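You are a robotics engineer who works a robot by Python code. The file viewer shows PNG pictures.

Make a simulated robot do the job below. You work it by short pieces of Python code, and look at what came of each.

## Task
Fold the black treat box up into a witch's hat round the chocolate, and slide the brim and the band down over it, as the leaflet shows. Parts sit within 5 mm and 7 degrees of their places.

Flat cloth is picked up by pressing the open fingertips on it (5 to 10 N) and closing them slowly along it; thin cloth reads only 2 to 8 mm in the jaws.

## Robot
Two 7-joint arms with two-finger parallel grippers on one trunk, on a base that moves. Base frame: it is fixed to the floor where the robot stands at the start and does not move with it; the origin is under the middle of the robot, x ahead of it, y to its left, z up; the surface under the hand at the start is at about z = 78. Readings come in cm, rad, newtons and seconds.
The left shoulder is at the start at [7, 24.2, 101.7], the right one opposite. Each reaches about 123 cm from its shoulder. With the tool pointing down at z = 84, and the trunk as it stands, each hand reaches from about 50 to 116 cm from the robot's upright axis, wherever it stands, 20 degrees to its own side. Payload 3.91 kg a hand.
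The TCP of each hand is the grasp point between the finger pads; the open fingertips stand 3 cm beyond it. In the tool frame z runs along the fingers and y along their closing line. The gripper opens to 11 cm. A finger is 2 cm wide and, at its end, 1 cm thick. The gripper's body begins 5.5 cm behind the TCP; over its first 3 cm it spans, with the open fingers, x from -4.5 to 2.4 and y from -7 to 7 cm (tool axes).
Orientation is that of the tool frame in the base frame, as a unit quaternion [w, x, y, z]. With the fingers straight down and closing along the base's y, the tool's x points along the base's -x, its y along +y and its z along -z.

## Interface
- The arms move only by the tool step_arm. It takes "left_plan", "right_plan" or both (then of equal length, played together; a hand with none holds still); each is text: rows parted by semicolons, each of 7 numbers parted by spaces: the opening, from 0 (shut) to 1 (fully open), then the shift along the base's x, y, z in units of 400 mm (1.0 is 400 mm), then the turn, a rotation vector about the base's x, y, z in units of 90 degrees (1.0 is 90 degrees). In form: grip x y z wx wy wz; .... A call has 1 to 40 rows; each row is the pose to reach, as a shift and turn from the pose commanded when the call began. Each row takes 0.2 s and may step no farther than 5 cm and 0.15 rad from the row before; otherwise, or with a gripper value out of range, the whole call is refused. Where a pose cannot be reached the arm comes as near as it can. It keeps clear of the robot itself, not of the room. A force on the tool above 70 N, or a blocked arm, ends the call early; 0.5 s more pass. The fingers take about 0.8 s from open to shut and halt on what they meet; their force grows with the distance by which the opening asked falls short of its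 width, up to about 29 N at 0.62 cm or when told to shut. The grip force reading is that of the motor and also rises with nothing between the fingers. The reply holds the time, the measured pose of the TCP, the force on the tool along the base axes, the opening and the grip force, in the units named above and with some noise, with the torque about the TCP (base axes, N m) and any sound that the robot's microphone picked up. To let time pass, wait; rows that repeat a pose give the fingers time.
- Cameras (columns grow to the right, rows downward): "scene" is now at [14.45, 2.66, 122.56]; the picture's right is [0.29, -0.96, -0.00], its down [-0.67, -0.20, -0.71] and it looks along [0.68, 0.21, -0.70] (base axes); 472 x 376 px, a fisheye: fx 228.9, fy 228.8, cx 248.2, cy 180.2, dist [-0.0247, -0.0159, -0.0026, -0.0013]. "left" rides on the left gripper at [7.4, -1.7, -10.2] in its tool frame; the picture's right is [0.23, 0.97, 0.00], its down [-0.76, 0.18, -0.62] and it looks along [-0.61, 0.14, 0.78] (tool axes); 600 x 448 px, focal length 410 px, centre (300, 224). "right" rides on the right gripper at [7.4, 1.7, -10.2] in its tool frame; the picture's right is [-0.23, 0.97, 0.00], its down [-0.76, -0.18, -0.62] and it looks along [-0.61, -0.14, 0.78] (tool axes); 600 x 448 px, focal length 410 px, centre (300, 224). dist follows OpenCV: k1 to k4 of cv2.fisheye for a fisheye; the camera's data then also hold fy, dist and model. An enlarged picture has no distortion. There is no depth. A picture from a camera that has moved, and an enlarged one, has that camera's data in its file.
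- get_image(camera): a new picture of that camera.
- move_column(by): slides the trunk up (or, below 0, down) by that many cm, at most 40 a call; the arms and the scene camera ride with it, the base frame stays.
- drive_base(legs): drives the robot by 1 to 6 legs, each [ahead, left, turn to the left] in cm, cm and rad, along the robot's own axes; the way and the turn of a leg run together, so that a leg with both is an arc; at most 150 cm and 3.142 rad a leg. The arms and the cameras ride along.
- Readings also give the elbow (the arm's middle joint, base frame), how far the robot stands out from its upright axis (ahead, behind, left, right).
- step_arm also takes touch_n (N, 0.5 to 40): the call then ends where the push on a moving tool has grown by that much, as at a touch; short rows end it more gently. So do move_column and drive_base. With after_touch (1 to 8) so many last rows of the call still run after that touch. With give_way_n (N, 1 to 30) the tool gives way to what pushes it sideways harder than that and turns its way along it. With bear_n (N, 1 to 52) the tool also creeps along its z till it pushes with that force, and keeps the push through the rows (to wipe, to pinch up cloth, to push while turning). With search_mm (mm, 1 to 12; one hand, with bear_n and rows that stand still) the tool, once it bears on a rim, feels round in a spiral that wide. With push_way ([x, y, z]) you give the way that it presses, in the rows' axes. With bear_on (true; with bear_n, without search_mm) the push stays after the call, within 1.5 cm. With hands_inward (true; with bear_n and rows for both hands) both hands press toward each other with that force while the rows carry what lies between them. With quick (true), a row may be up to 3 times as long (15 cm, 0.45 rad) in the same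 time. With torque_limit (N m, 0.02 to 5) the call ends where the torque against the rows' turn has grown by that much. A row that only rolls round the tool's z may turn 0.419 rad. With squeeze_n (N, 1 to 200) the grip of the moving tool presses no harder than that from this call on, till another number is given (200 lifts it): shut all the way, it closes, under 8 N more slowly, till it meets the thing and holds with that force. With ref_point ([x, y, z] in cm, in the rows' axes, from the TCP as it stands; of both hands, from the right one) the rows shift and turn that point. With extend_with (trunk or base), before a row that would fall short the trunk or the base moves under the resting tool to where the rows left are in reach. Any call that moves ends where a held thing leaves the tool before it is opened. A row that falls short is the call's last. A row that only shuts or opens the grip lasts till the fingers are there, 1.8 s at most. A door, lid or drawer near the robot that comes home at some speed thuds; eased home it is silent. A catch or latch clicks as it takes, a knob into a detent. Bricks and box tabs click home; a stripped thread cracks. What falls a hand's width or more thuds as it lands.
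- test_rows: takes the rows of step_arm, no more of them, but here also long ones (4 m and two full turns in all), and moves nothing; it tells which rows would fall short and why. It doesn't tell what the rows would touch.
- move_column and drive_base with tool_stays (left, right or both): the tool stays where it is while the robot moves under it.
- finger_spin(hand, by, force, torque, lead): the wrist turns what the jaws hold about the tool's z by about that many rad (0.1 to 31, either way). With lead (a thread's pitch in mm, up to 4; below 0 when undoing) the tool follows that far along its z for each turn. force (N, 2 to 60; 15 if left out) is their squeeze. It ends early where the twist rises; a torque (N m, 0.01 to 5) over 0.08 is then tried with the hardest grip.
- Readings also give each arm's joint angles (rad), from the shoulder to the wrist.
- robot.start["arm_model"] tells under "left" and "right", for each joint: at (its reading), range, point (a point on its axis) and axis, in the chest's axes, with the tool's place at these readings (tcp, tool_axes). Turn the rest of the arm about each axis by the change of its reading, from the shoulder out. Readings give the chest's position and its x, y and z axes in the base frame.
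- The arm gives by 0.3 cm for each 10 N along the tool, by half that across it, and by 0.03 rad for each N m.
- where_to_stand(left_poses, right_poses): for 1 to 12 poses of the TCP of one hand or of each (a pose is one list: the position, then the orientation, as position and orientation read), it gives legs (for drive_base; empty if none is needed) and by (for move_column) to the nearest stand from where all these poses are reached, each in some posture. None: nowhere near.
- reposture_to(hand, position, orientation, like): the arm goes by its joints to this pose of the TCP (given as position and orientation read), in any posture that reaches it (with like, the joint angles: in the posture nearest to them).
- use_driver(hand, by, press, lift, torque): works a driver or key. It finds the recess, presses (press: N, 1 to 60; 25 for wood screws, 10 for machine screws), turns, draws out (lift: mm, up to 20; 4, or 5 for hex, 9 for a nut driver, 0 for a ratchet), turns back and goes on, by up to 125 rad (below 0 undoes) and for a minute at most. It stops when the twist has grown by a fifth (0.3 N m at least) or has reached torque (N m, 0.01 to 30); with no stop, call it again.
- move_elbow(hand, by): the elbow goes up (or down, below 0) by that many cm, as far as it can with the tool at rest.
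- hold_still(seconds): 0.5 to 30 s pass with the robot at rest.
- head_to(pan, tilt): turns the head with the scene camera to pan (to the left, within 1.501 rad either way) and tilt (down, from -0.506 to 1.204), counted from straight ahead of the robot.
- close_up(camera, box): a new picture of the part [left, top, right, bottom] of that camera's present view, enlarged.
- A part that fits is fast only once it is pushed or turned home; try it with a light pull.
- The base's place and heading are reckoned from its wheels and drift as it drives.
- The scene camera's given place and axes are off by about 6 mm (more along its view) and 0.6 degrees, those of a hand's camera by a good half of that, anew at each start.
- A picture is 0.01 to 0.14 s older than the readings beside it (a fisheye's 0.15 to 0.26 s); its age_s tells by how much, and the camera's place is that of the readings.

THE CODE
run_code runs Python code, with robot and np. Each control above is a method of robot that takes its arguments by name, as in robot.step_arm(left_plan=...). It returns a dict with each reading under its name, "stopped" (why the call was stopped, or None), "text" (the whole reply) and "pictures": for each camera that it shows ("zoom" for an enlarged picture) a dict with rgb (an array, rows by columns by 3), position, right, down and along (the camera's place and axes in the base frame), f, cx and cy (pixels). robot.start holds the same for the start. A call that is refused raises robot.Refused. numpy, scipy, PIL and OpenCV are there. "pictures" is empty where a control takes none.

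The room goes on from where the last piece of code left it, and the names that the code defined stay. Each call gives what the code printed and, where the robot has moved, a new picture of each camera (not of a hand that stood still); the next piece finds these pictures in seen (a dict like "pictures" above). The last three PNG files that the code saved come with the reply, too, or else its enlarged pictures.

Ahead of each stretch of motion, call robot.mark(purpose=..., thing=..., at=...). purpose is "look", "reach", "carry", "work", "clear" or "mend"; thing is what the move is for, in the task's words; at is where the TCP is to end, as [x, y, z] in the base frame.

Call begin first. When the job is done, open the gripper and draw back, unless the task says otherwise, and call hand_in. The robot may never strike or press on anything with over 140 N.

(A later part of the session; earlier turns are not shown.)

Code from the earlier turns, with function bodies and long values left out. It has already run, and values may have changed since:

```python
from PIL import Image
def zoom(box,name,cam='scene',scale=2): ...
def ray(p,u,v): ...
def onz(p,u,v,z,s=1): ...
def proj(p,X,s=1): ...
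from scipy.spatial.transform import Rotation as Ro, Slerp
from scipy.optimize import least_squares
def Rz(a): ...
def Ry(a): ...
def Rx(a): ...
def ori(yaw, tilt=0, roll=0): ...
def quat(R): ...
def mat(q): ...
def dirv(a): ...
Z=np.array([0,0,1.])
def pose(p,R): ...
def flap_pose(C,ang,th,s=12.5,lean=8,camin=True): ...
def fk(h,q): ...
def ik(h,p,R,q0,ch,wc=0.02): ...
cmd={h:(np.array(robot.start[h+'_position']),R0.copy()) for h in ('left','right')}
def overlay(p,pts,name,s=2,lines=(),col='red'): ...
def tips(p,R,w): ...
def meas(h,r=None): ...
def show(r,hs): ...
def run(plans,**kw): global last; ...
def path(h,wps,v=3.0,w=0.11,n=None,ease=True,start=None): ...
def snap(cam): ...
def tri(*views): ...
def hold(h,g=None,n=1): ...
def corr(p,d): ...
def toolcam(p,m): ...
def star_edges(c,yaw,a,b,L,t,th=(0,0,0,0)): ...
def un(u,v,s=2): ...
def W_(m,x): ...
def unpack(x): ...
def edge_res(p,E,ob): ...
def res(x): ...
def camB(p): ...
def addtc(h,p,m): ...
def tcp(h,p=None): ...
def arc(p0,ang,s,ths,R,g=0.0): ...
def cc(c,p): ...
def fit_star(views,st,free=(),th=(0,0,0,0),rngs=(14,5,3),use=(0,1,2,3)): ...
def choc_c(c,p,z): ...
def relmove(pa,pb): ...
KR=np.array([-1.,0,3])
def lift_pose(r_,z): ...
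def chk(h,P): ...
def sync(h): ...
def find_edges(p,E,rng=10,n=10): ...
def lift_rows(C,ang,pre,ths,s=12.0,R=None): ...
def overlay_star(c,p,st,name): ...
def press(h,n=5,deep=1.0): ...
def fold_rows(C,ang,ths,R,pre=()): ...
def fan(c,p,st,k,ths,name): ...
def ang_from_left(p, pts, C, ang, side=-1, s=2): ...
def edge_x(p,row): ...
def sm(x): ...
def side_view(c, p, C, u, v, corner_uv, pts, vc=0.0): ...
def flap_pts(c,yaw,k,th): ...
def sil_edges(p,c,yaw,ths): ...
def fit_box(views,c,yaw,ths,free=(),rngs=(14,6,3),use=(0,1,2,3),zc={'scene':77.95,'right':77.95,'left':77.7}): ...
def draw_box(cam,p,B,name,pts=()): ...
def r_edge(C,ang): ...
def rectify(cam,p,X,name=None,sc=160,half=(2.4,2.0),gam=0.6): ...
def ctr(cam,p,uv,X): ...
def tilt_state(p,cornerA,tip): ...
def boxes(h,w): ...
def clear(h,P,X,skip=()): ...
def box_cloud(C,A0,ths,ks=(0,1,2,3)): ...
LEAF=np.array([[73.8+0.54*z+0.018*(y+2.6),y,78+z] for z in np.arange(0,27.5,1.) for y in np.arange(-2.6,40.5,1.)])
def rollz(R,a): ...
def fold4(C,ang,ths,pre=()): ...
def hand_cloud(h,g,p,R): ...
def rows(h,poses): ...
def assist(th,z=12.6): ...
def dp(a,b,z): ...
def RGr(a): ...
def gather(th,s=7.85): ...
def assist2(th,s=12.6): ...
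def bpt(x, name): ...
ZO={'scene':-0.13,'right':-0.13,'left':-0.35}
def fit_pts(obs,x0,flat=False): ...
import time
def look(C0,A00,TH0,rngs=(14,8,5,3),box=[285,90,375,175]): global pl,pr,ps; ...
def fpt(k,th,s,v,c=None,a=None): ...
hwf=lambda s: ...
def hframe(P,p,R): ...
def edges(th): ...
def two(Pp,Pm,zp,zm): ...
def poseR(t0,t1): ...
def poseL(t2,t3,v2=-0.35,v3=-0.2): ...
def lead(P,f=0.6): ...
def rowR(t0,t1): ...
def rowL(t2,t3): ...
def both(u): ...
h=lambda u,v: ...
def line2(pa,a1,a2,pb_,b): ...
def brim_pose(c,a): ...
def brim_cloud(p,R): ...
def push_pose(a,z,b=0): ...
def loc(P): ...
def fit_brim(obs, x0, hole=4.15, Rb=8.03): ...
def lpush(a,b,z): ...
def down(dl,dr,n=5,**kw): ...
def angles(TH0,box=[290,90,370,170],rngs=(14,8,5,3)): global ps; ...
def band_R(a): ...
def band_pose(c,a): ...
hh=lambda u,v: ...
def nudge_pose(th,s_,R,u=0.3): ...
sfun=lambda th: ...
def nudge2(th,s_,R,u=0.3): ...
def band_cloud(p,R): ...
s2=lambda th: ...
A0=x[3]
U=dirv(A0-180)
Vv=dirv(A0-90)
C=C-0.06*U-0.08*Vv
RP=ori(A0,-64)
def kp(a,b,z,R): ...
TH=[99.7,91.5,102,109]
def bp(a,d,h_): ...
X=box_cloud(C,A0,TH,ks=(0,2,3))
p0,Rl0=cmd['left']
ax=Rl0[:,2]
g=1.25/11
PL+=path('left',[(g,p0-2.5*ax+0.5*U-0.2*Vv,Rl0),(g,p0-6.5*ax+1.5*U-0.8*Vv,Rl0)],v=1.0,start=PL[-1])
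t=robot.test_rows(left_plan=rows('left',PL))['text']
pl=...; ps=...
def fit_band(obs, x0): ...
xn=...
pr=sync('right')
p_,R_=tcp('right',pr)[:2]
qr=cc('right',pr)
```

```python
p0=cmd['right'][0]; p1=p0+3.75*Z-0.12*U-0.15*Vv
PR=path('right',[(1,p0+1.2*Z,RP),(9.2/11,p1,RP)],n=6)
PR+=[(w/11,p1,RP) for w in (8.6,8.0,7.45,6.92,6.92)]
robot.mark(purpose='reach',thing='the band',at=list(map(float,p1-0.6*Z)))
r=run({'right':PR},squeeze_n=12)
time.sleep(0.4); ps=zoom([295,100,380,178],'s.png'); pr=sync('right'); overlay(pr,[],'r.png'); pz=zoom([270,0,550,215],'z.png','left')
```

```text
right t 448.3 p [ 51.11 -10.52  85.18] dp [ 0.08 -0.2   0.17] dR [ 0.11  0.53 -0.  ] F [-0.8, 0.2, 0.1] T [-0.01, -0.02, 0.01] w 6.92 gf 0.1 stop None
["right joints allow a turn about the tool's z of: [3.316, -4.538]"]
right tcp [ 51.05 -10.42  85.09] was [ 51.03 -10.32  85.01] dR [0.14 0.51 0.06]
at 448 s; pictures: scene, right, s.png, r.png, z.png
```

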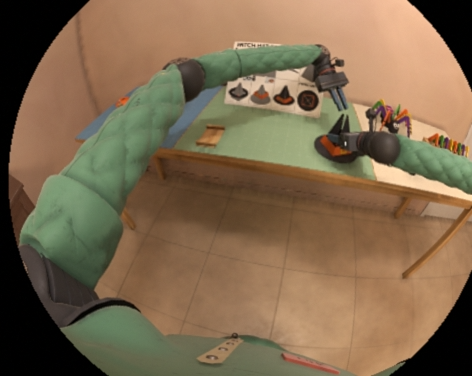

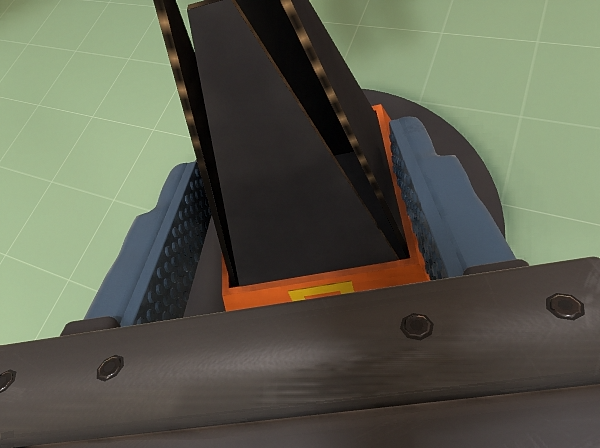

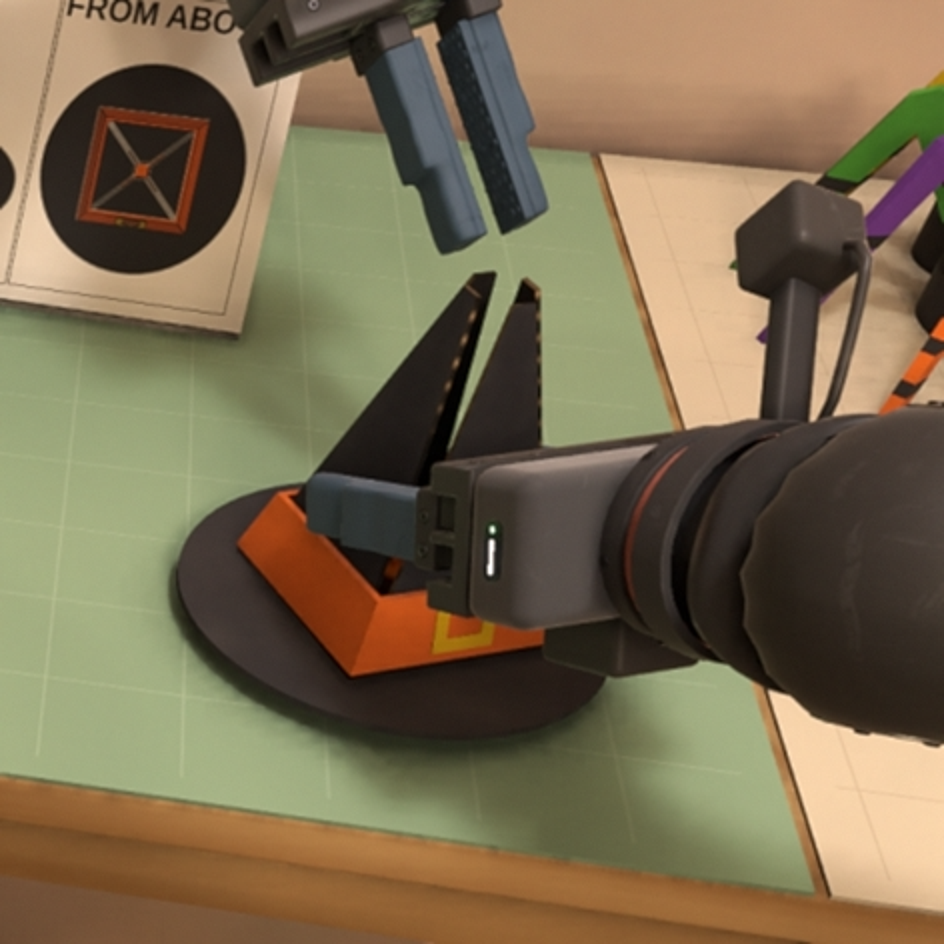

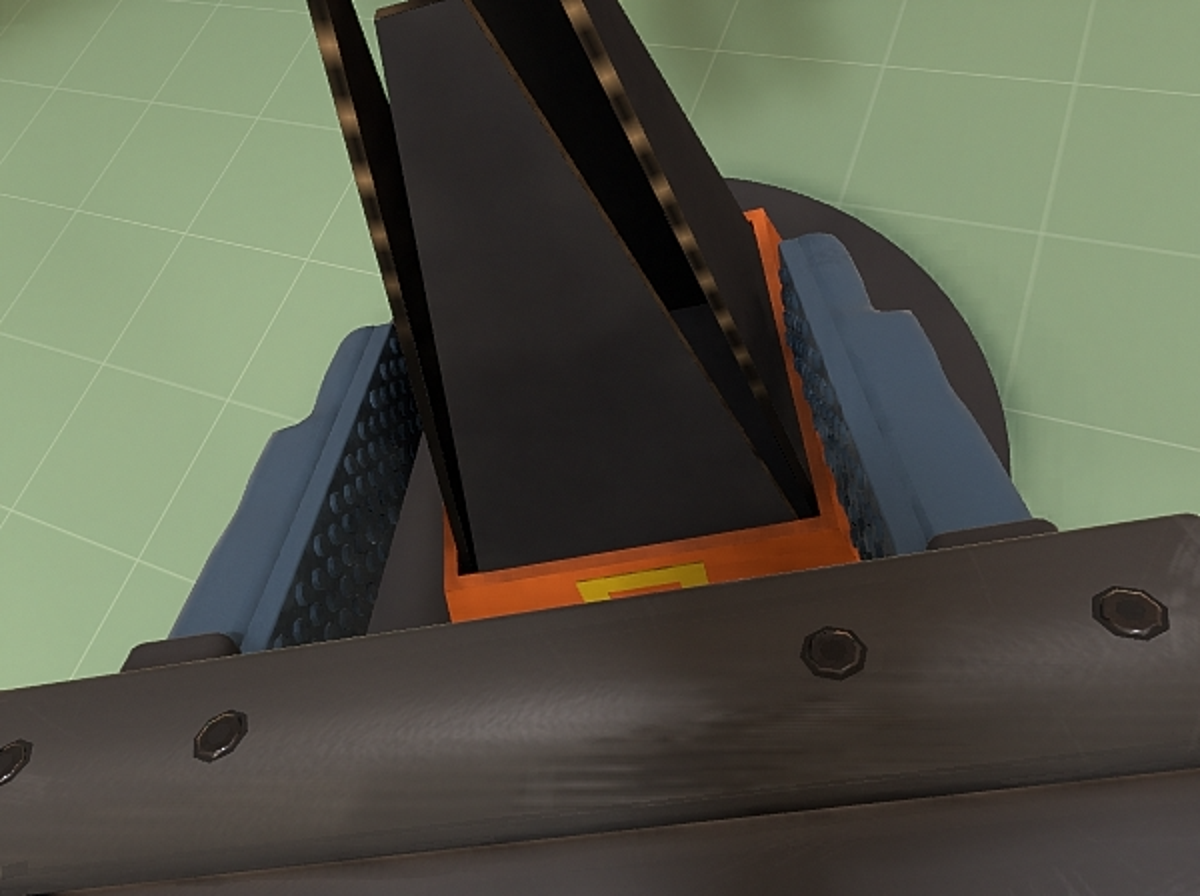

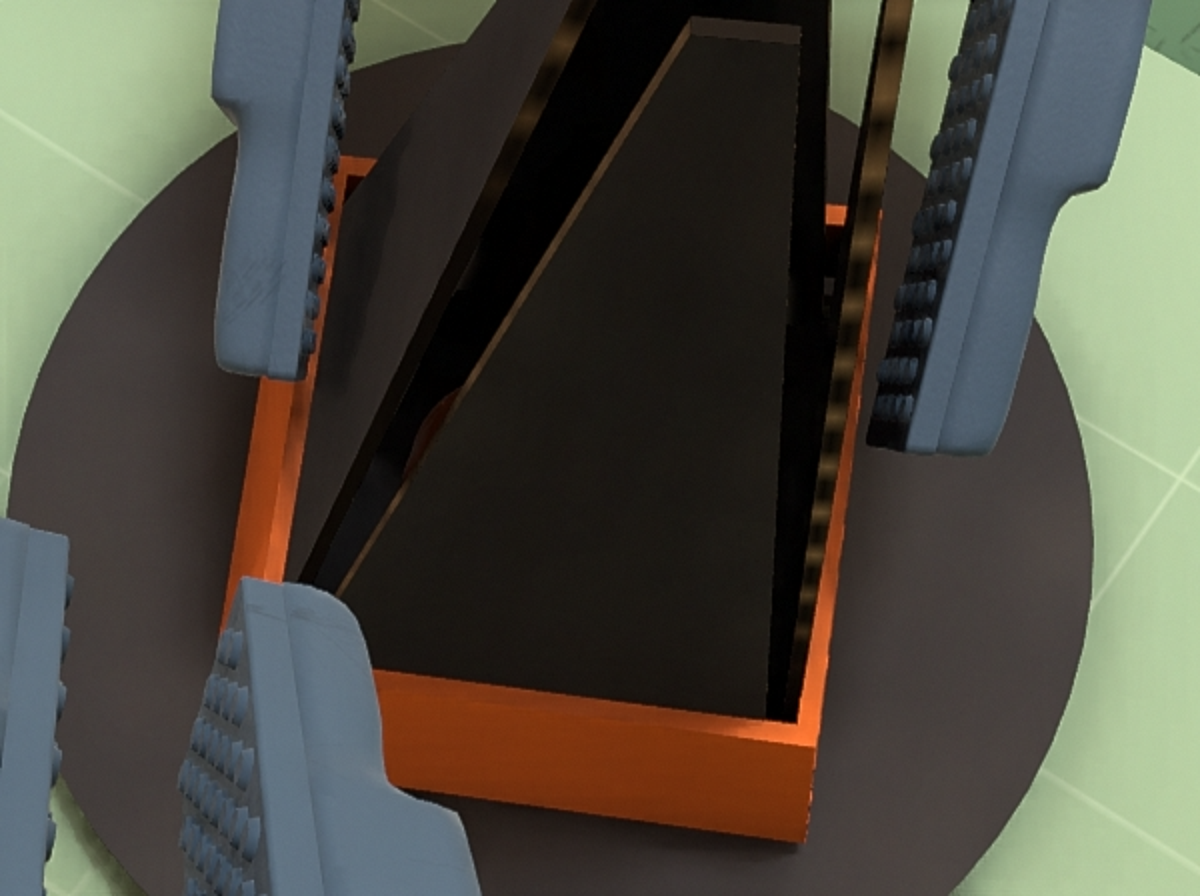

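```python
p0=cmd['right'][0]; g=6.6/11; print(loc(p0+RP@KR))
p1=p0-0.04*Vv-0.08*U
PR=[(g,p1,RP),(g,p1-0.15*Z,RP)]+[(g,p1-d*Z,RP) for d in np.linspace(0.33,1.3,7)]
robot.mark(purpose='work',thing='press the band down',at=list(map(float,p1-1.5*Z)))
r=run({'right':PR+PR[-1:]*2},squeeze_n=4,touch_n=9)
time.sleep(0.3); p_,R_=meas('right'); print(loc(p_+R_@np.array(KR)))
ps=zoom([295,100,380,178],'s.png'); pr=snap('right')[0]; overlay(pr,[],'r.png'); pz=zoom([270,0,550,215],'z.png','left')
```

```text
[0.13 0.08 4.79]
right t 450.7 p [ 50.98 -10.49  83.73] dp [-0.02  0.01 -0.06] dR [ 0.11  0.53 -0.  ] F [0.2, 1.1, 1.5] T [-0.02, -0.06, -0.01] w 6.52 gf 0.4 stop None
["right joints allow a turn about the tool's z of: [3.316, -4.538]"]
[0.02 0.07 3.42]
at 451 s; pictures: scene, right, s.png, r.png, z.png
```

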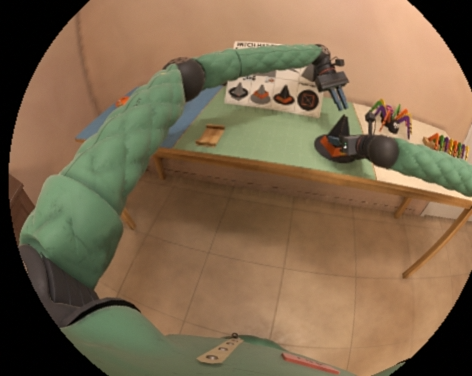

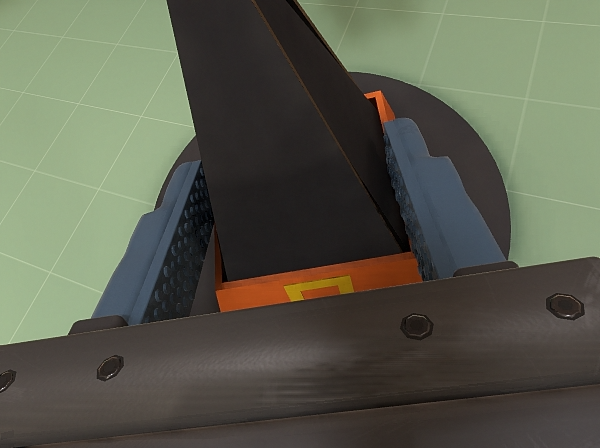

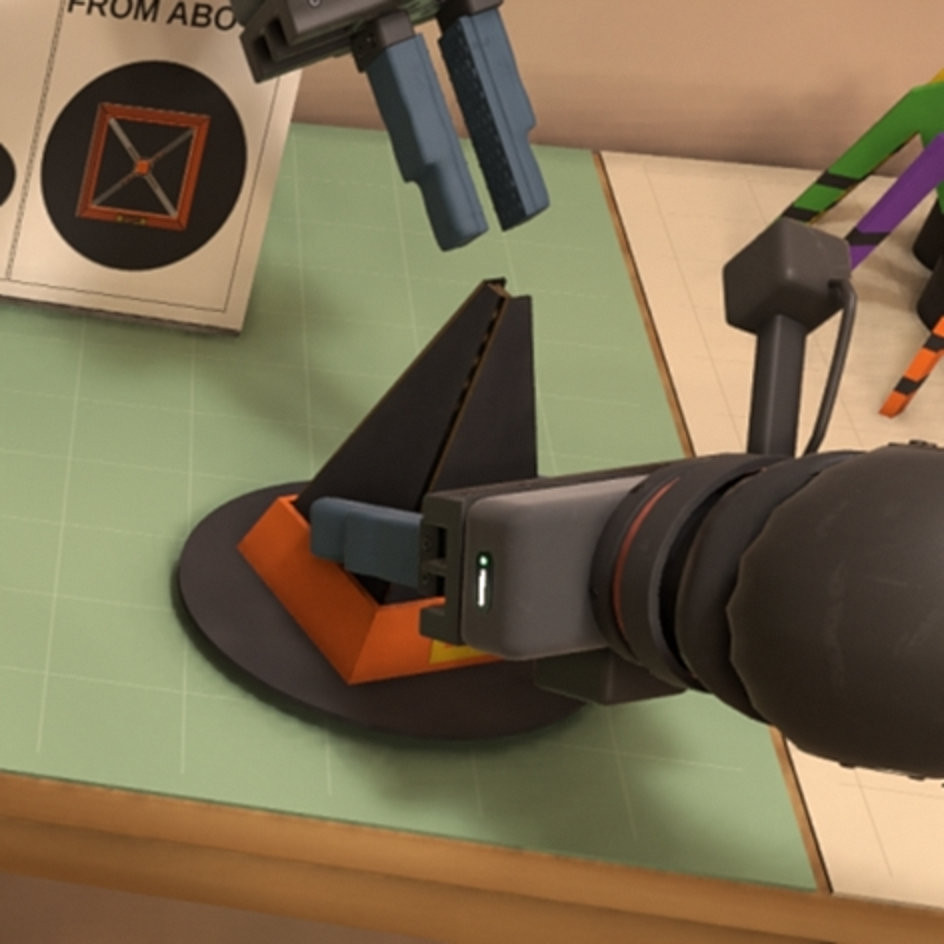

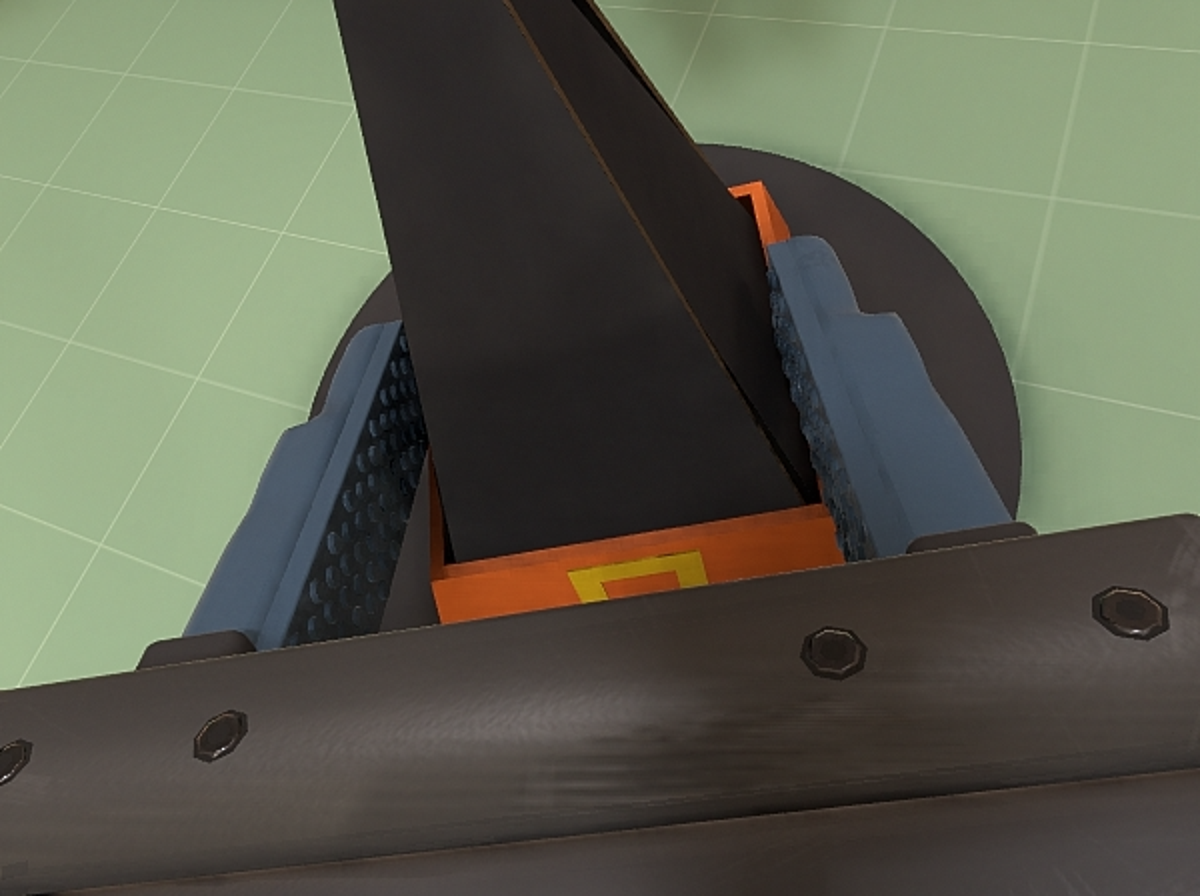

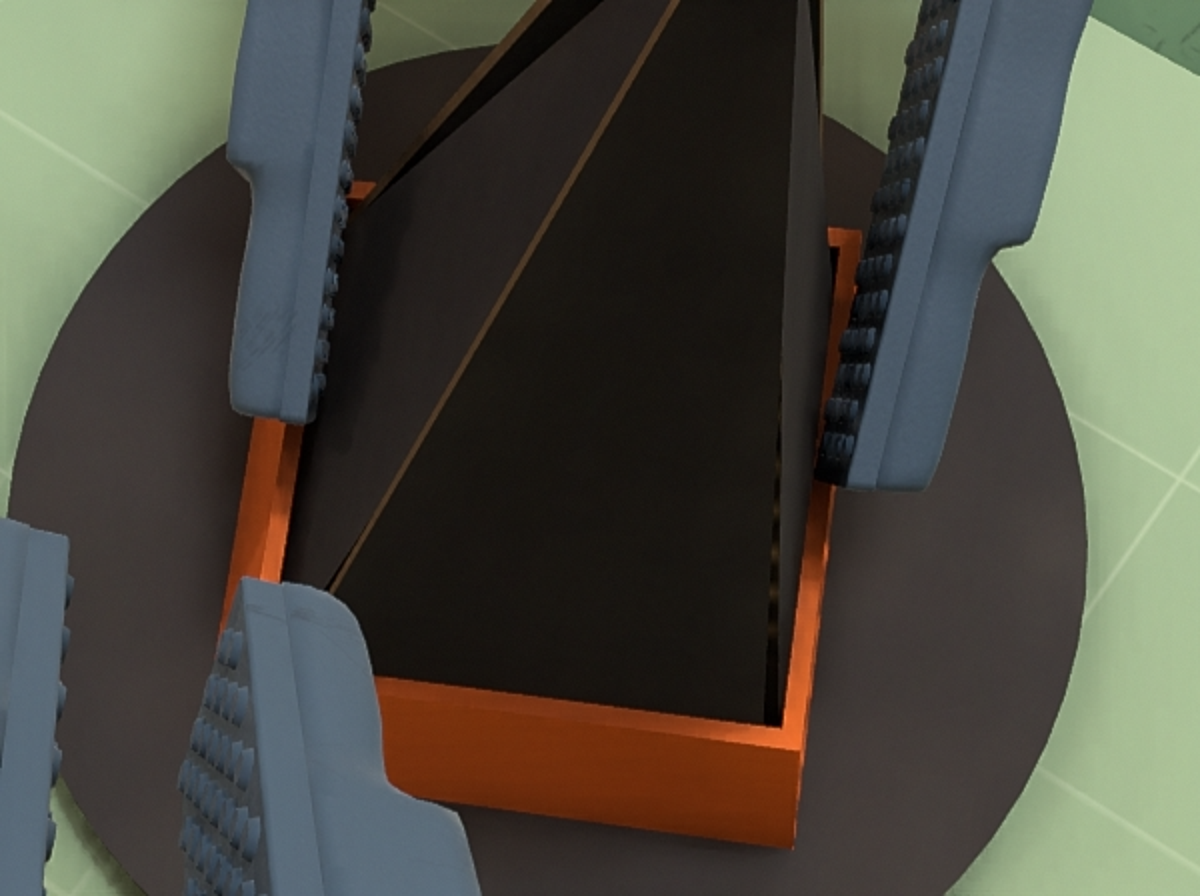

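```python
p0=cmd['right'][0]
PR=[(g,p0-d*Z,RP) for d in (0.12,0.24,0.36)]
r=run({'right':PR+PR[-1:]*2},touch_n=8)
time.sleep(0.3); p_,R_=meas('right'); print(loc(p_+R_@np.array(KR)))
ps=zoom([295,100,380,178],'s.png'); pz=zoom([270,0,550,215],'z.png','left')
```

```text
right t 451.9 p [ 50.97 -10.62  83.62] dp [-0.03 -0.12  0.19] dR [ 0.26 -0.02  0.01] F [-1.3, 0.1, 7.2] T [-0.01, -0.15, -0.02] w 6.54 gf 1.4 stop None
["right joints allow a turn about the tool's z of: [3.316, -4.538]"]
[-0.03 -0.05  3.33]
at 452 s; pictures: scene, s.png, z.png
```

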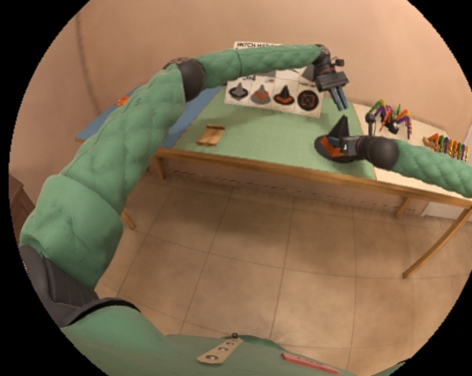

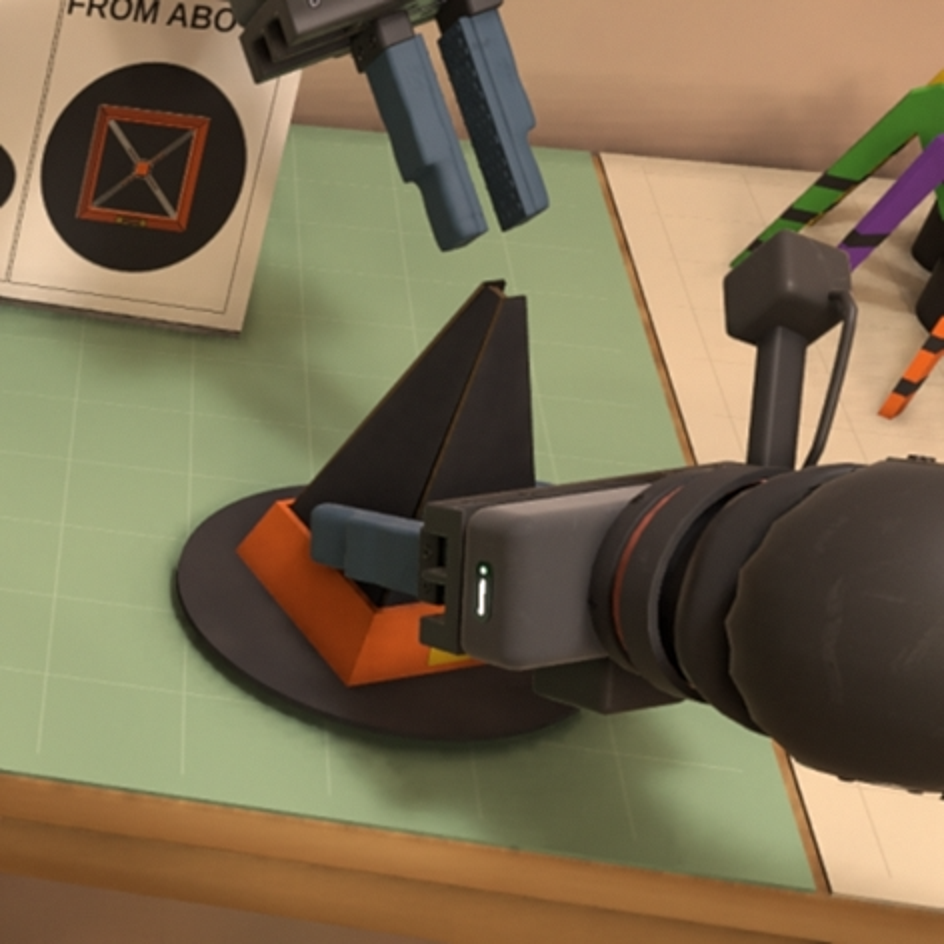

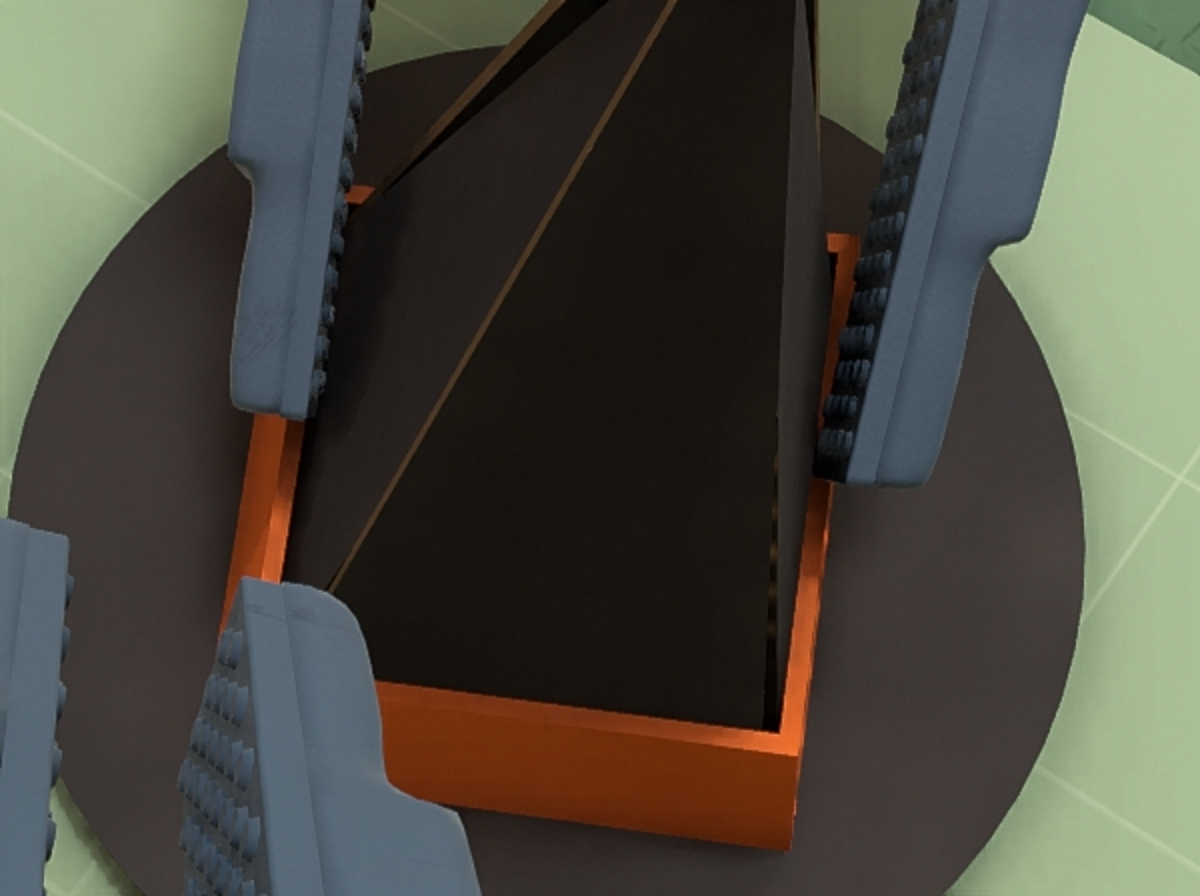

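```python
p0=cmd['right'][0]
PR=[(6.9/11,p0+0.12*Z,RP),(7.3/11,p0+0.25*Z,RP),(7.8/11,p0+0.4*Z,RP),(8.4/11,p0+0.8*Z,RP)]
PR+=path('right',[(0.9,p0+1.8*Z-2*U,RP),(1,p0+5*Z-13*U,RP)],v=1.8,start=PR[-1])
robot.mark(purpose='clear',thing='the band',at=list(map(float,PR[-1][1])))
r=run({'right':PR},squeeze_n=20)
time.sleep(2.0)
ps=zoom([298,100,378,176],'s.png'); pr=snap('right')[0]; overlay(pr,[],'r.png'); pz=zoom([265,0,545,265],'z.png','left')
```

```text
right t 455.2 p [ 39.68 -17.12  88.41] dp [-0.08 -0.07 -0.02] dR [ 0.08  0.26 -0.07] F [-0.2, 0.1, 0.1] T [0.0, 0.01, -0.02] w 10.97 gf 0.1 stop None
["right joints allow a turn about the tool's z of: [3.316, -4.538]"]
at 455 s; pictures: scene, right, s.png, r.png, z.png
```

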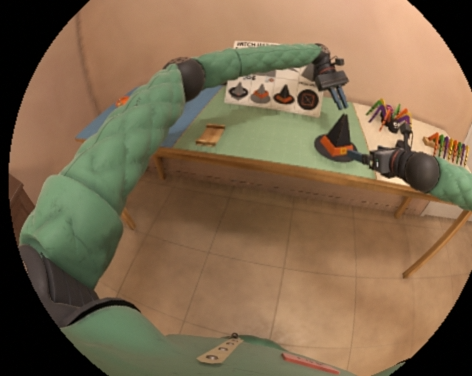

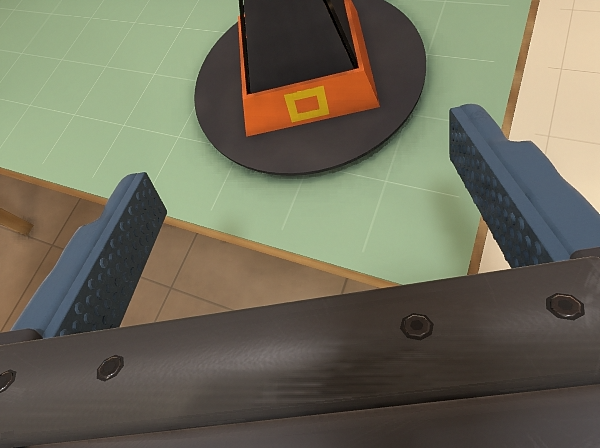

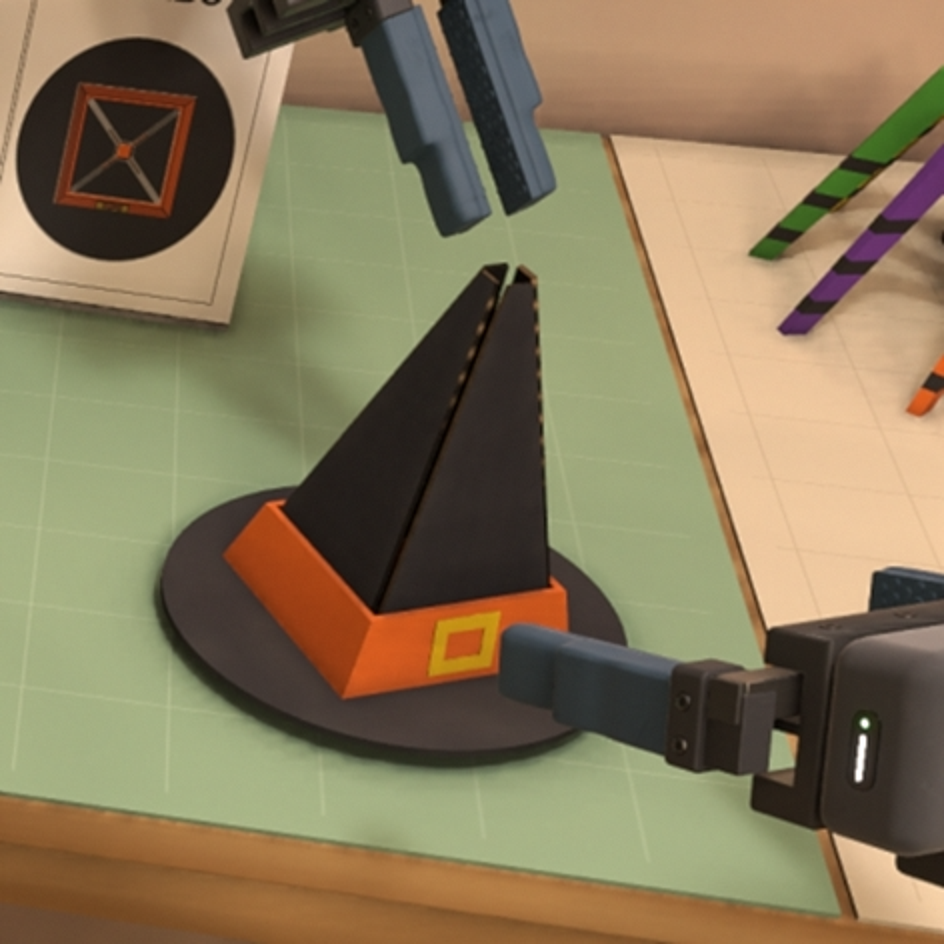

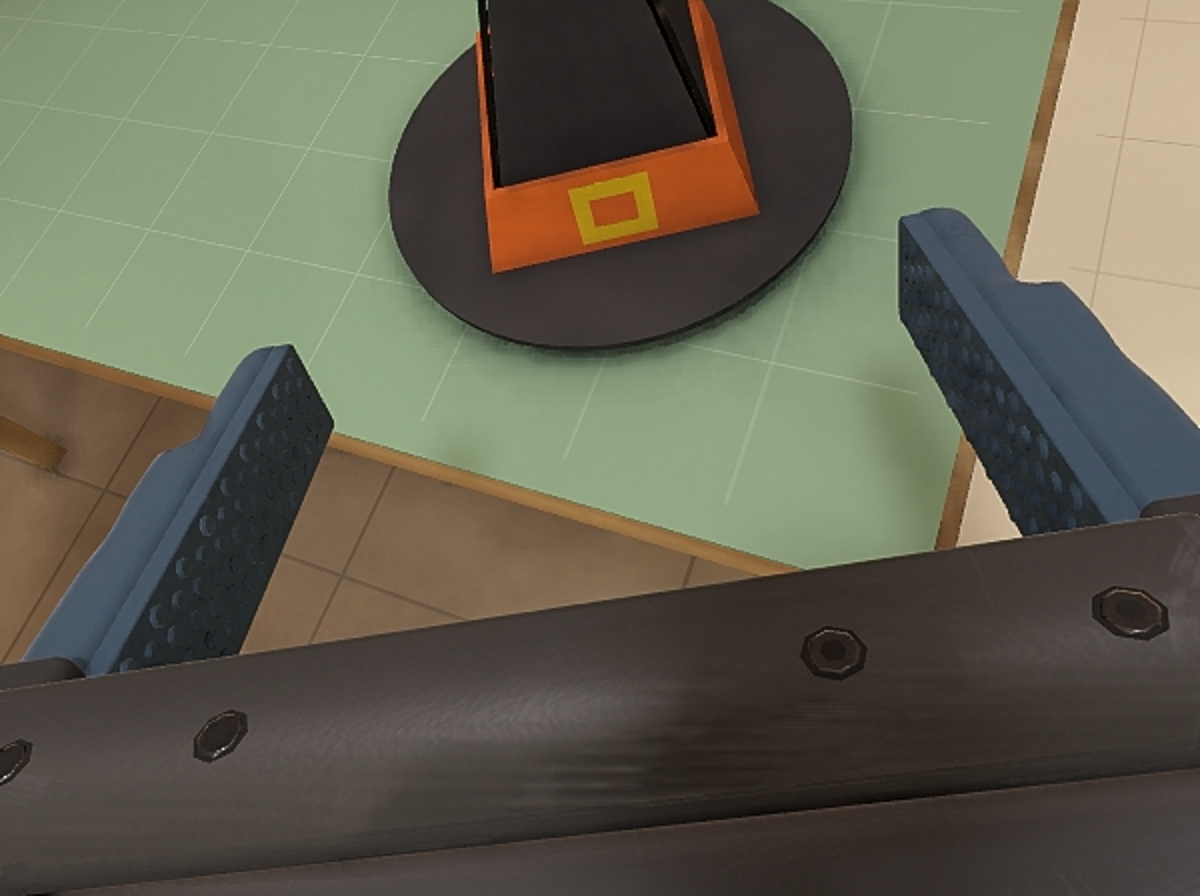

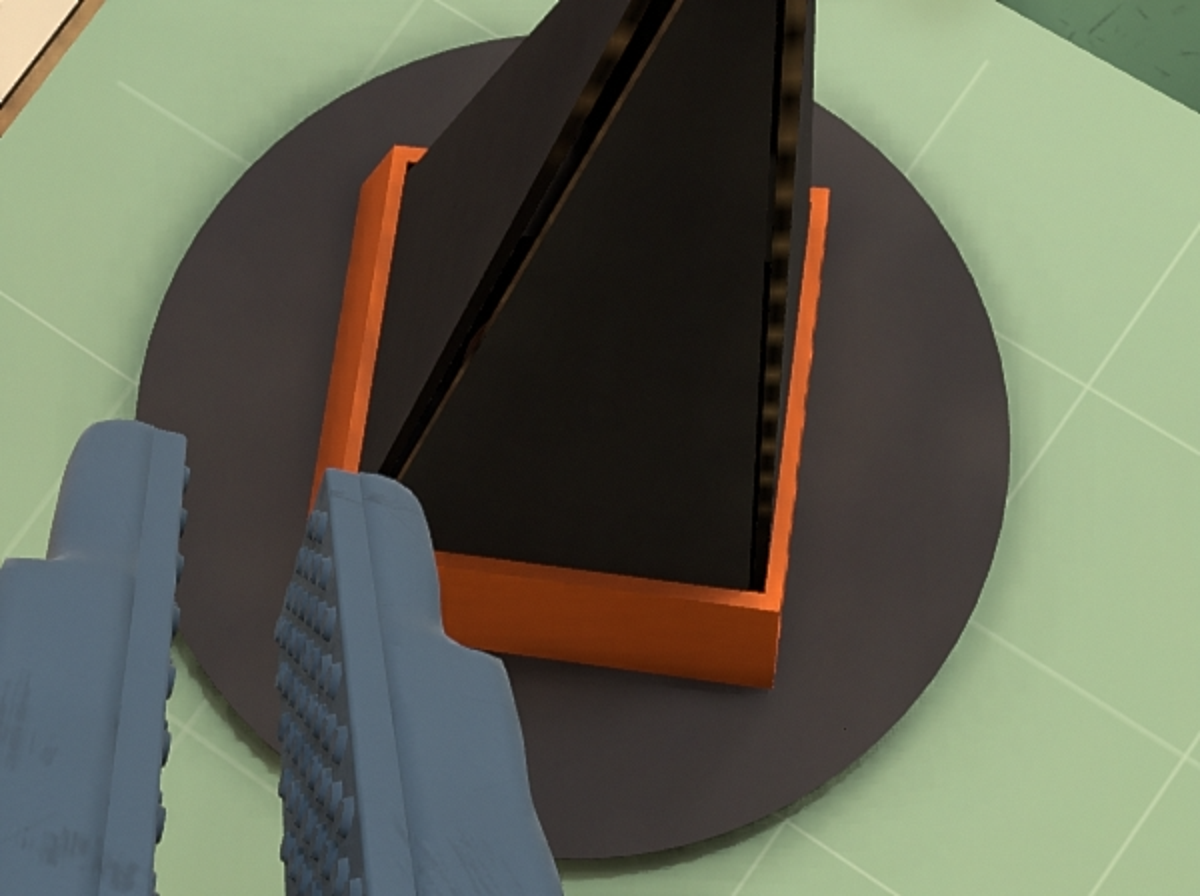

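```python
xn=fit_band([('left',pz,{'t0':(393,145),'t3':(830,188),'t2':(781,612),'b2':(773,688),'b0':(361,187)}),
             ('right',pr,{'t3':(485,196),'t0':(728,142),'b3':(493,273),'b0':(760,213),'t2':(476,33)}),
             ('scene',ps,{'b2':(223,556),'t2':(268,501),'b3':(344,699),'t3':(371,617),'t0':(566,588)})],[0,0,0.9,0,0,0])
xb=fit_brim([('left',pz,{},[(136,415),(250,162),(527,36),(815,101),(1010,450),(970,625),(600,857),(280,755)]),
             ('right',pr,{},[(389,190),(474,45),(770,0),(852,120),(585,346),(450,310),(760,282)]),
             ('scene',ps,{},[(162,580),(285,487),(440,750),(626,640),(552,548),(250,697)])],[0,0,0.9,0,0,0])
x=fit_pts([('scene',ps,{'t0m':(521,285),'t1m':(528,273),'t2m':(495,265),'t3m':(492,275)})],[*C,A0,0,0,104,104,104,104],flat=True)
TH=angles([104]*4,box=[298,100,378,176],rngs=(6,3))
# left: camera straight over the apex on the way out
p0,Rl0=cmd['left']; cam_off=np.array(cc('left',pz)['position'])-p0
p1=C+xn[0]*U+(xn[1]-0.12)*Vv+33*Z-cam_off; print('K',loc(p1+Rl0@np.array(KR)))
PL=path('left',[(0.4,p0+4.5*Z-0.3*U,Rl0),(1.0,p1,Rl0)],v=1.3)
cl=clear('left',PL,box_cloud(C,A0,TH)); print(cl)
if min(float(a[:3]) for a in cl.split())>2:
    robot.mark(purpose='clear',thing='the witch hat',at=[45.,22.,104.])
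    r=run({'left':PL},squeeze_n=200); time.sleep(0.4)
    pl=snap('left')[0]; u_,v_=proj(cc('left',pl),C+8*Z)
    pz=zoom([int(u_-60),int(v_-60),int(u_+60),int(v_+60)],'z.png','left'); q=cc('left',pz); Cn=C+xn[0]*U+xn[1]*Vv+xn[9:12]*[1,1,0]
    overlay(q,[],'z.png',lines=[[Cn+2.05*dirv(a)+(1.57-0.35)*Z for a in range(0,361,10)],[Cn+xn[6]*2**.5*dirv(A0+xn[3]+45+a)+(xn[2]+xn[8]-0.35)*Z for a in range(0,361,90)]])
```

```text
band [ 0.17 -0.05  0.78  0.37 -0.13  0.65  3.65  4.36  2.67] cam offs [-0.01 -0.09  0.09 -0.    0.1  -0.17  0.01 -0.01  0.07] rms 0.028
brim [   0.14   -0.01    0.82 -136.2    -0.81    0.56    4.15    7.99] rms 0.07
[ 53.08  -9.3   78.08 206.15   0.     0.   103.79 104.54 104.9  105.64] rms 0.033 max 0.05
angles [104.54 105.28 104.15 103.72] 57
K [-3.15 -2.38 18.72]
4.4tip+1 4.6tip+1 4.8tip+1 5.0tip+1 5.1tip+1 5.1tip+1 4.9tip+1 4.5tip+1 4.0tip+1 3.6tip+1 3.6tip+1 3.9tip+1 4.5tip+1 4.9tip+1
left t 458.3 p [ 52.44 -11.67  99.69] dp [0.18 0.06 0.16] dR [ 0.33 -0.35  0.04] F [0.1, -0.2, -0.6] T [0.04, 0.0, 0.01] w 10.75 gf 0.0 stop None
["left joints allow a turn about the tool's z of: [4.538, -1.745]"]
at 458 s; pictures: scene, left, s.png, s2.png, z.png
```

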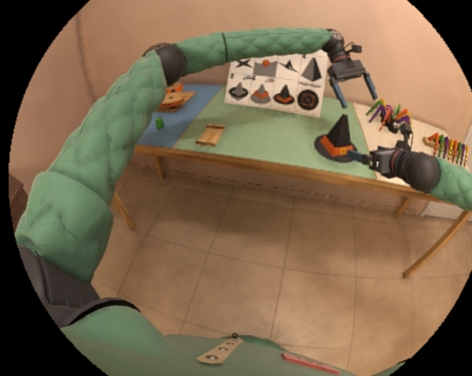

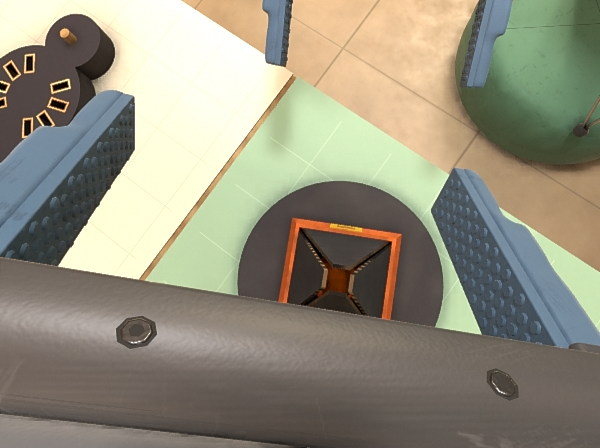

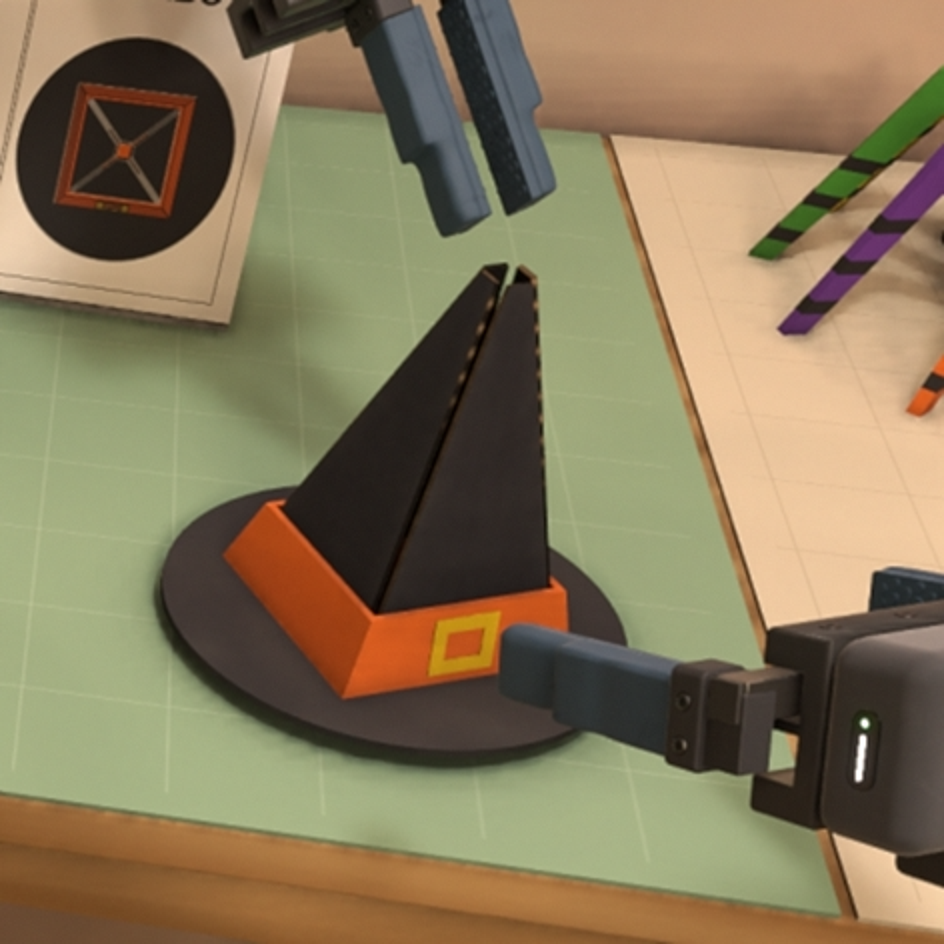

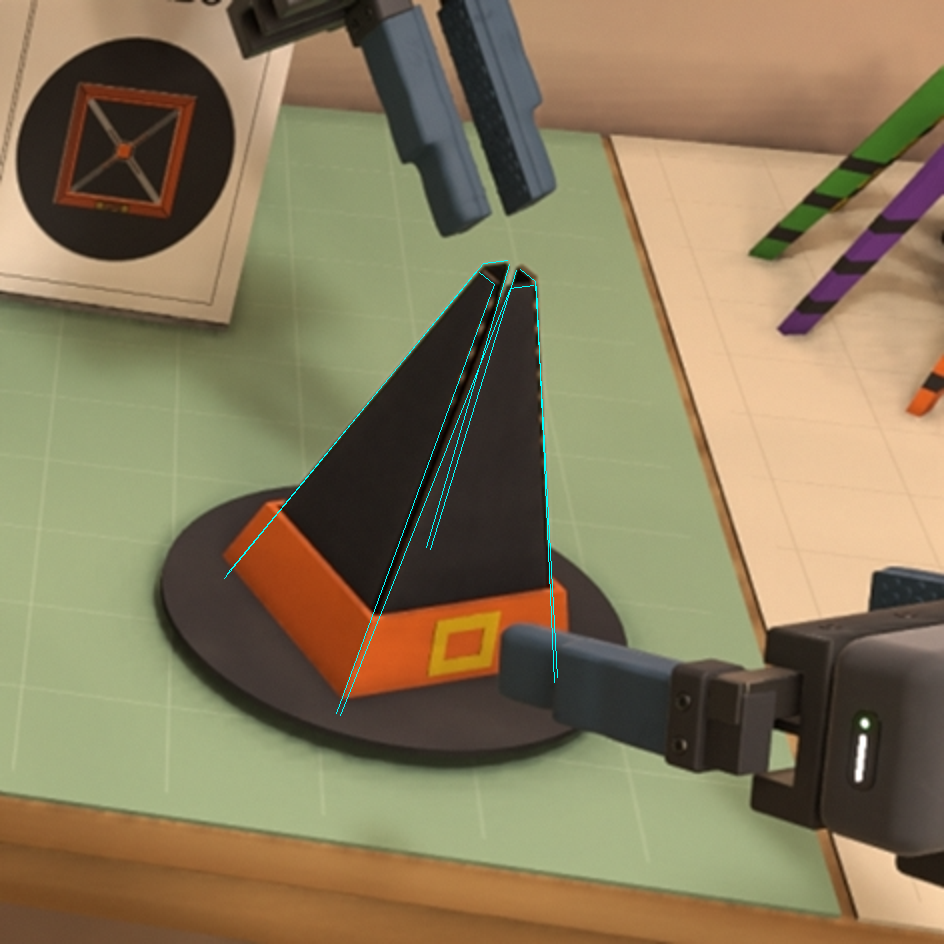

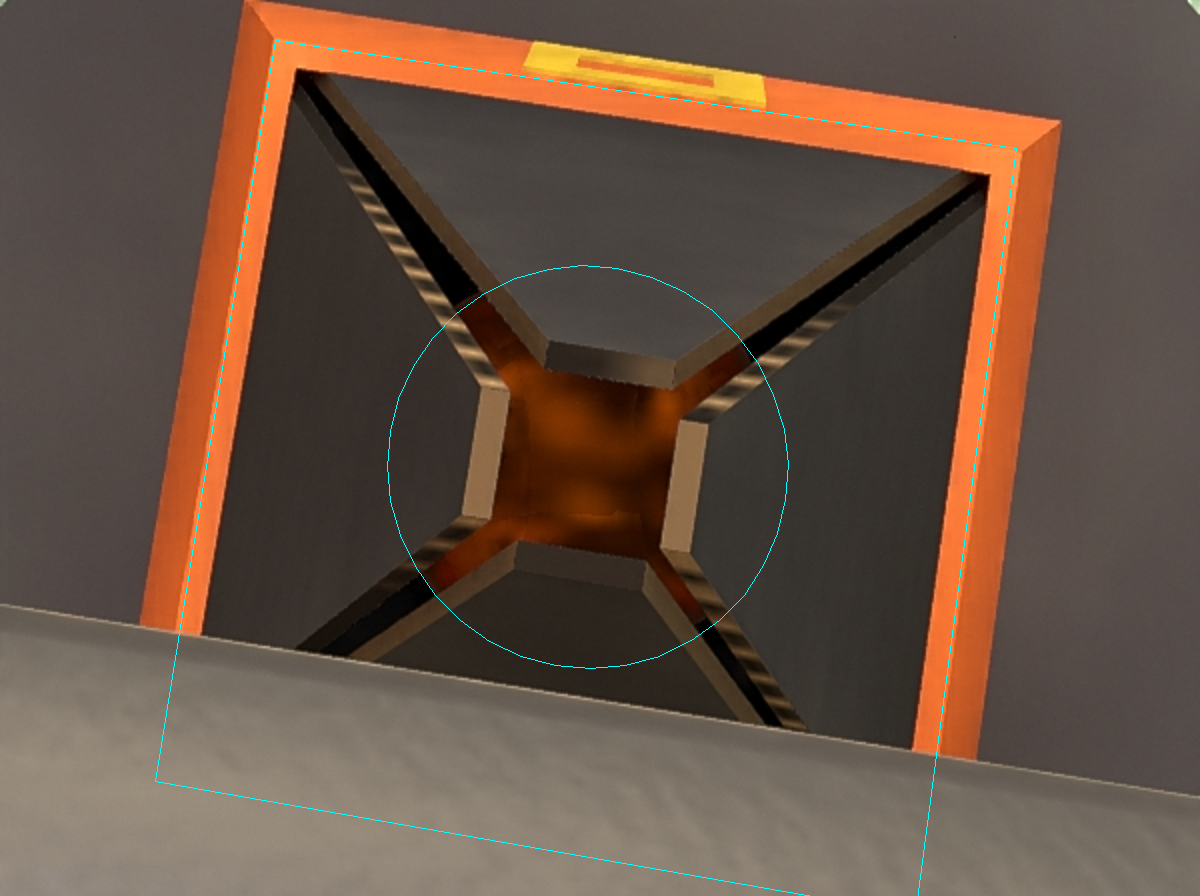

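```python
p0,Rl0=cmd['left']
PL=path('left',[(1,p0+np.array([-1,8,4.0]),Rl0),(1,[42,22,104],ori(60,-40))],v=3.0)
PR=path('right',[(1,cmd['right'][0]-7*U+np.array([0,-3,7.0]),RP)],n=len(PL))
t=robot.test_rows(right_plan=rows('right',PR),left_plan=rows('left',PL))['text']; print(t)
cl=clear('left',PL,np.r_[box_cloud(C,A0,TH),LEAF]); print(cl)
if t.startswith('every') and min(float(''.join(c for c in a[:4] if c in '0123456789.')) for a in cl.split())>2.5:
    robot.mark(purpose='clear',thing='the witch hat',at=[42.,22.,104.])
    r=run({'left':PL,'right':PR}); time.sleep(2.5)
TH=angles([104]*4,box=[298,100,378,176],rngs=(6,3))
import os
Image.fromarray(np.asarray(robot.start['pictures']['scene']['rgb']).astype(np.uint8)).resize((1180,940),Image.BICUBIC).save('start.png')
pw=zoom([110,60,440,200],'w.png')
```

```text
every row is in reach
5.5tip+1 7.1tip+1 9.5tip+1 10.4tip-1 10.4tip-1 10.8tip-1 11.7tip-1 13.2tip-1 15.0tip-1 17.2tip-1 19.6tip-1 22.0tip-1 24.6tip-1 26.7tip-1 27.7tip-1
left t 461.8 p [ 42.08  22.11 104.06] dp [0.08 0.11 0.06] dR [ 0.07 -0.12  0.03] F [0.4, 0.1, -0.1] T [0.0, 0.01, 0.0] w 10.75 gf 0.1 stop None
right t 461.8 p [ 33.74 -23.67  95.32] dp [ 0.02 -0.1  -0.11] dR [ 0.08  0.26 -0.07] F [-0.7, -0.4, -0.3] T [0.04, -0.01, 0.01] w 10.97 gf 0.1 stop None
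["left joints allow a turn about the tool's z of: [5.236, -1.396]", "right joints allow a turn about the tool's z of: [1.92, -4.363]"]
angles [104.48 105.24 104.2  103.73] 58
at 462 s; pictures: scene, right, left, s2.png, start.png, w.png
```

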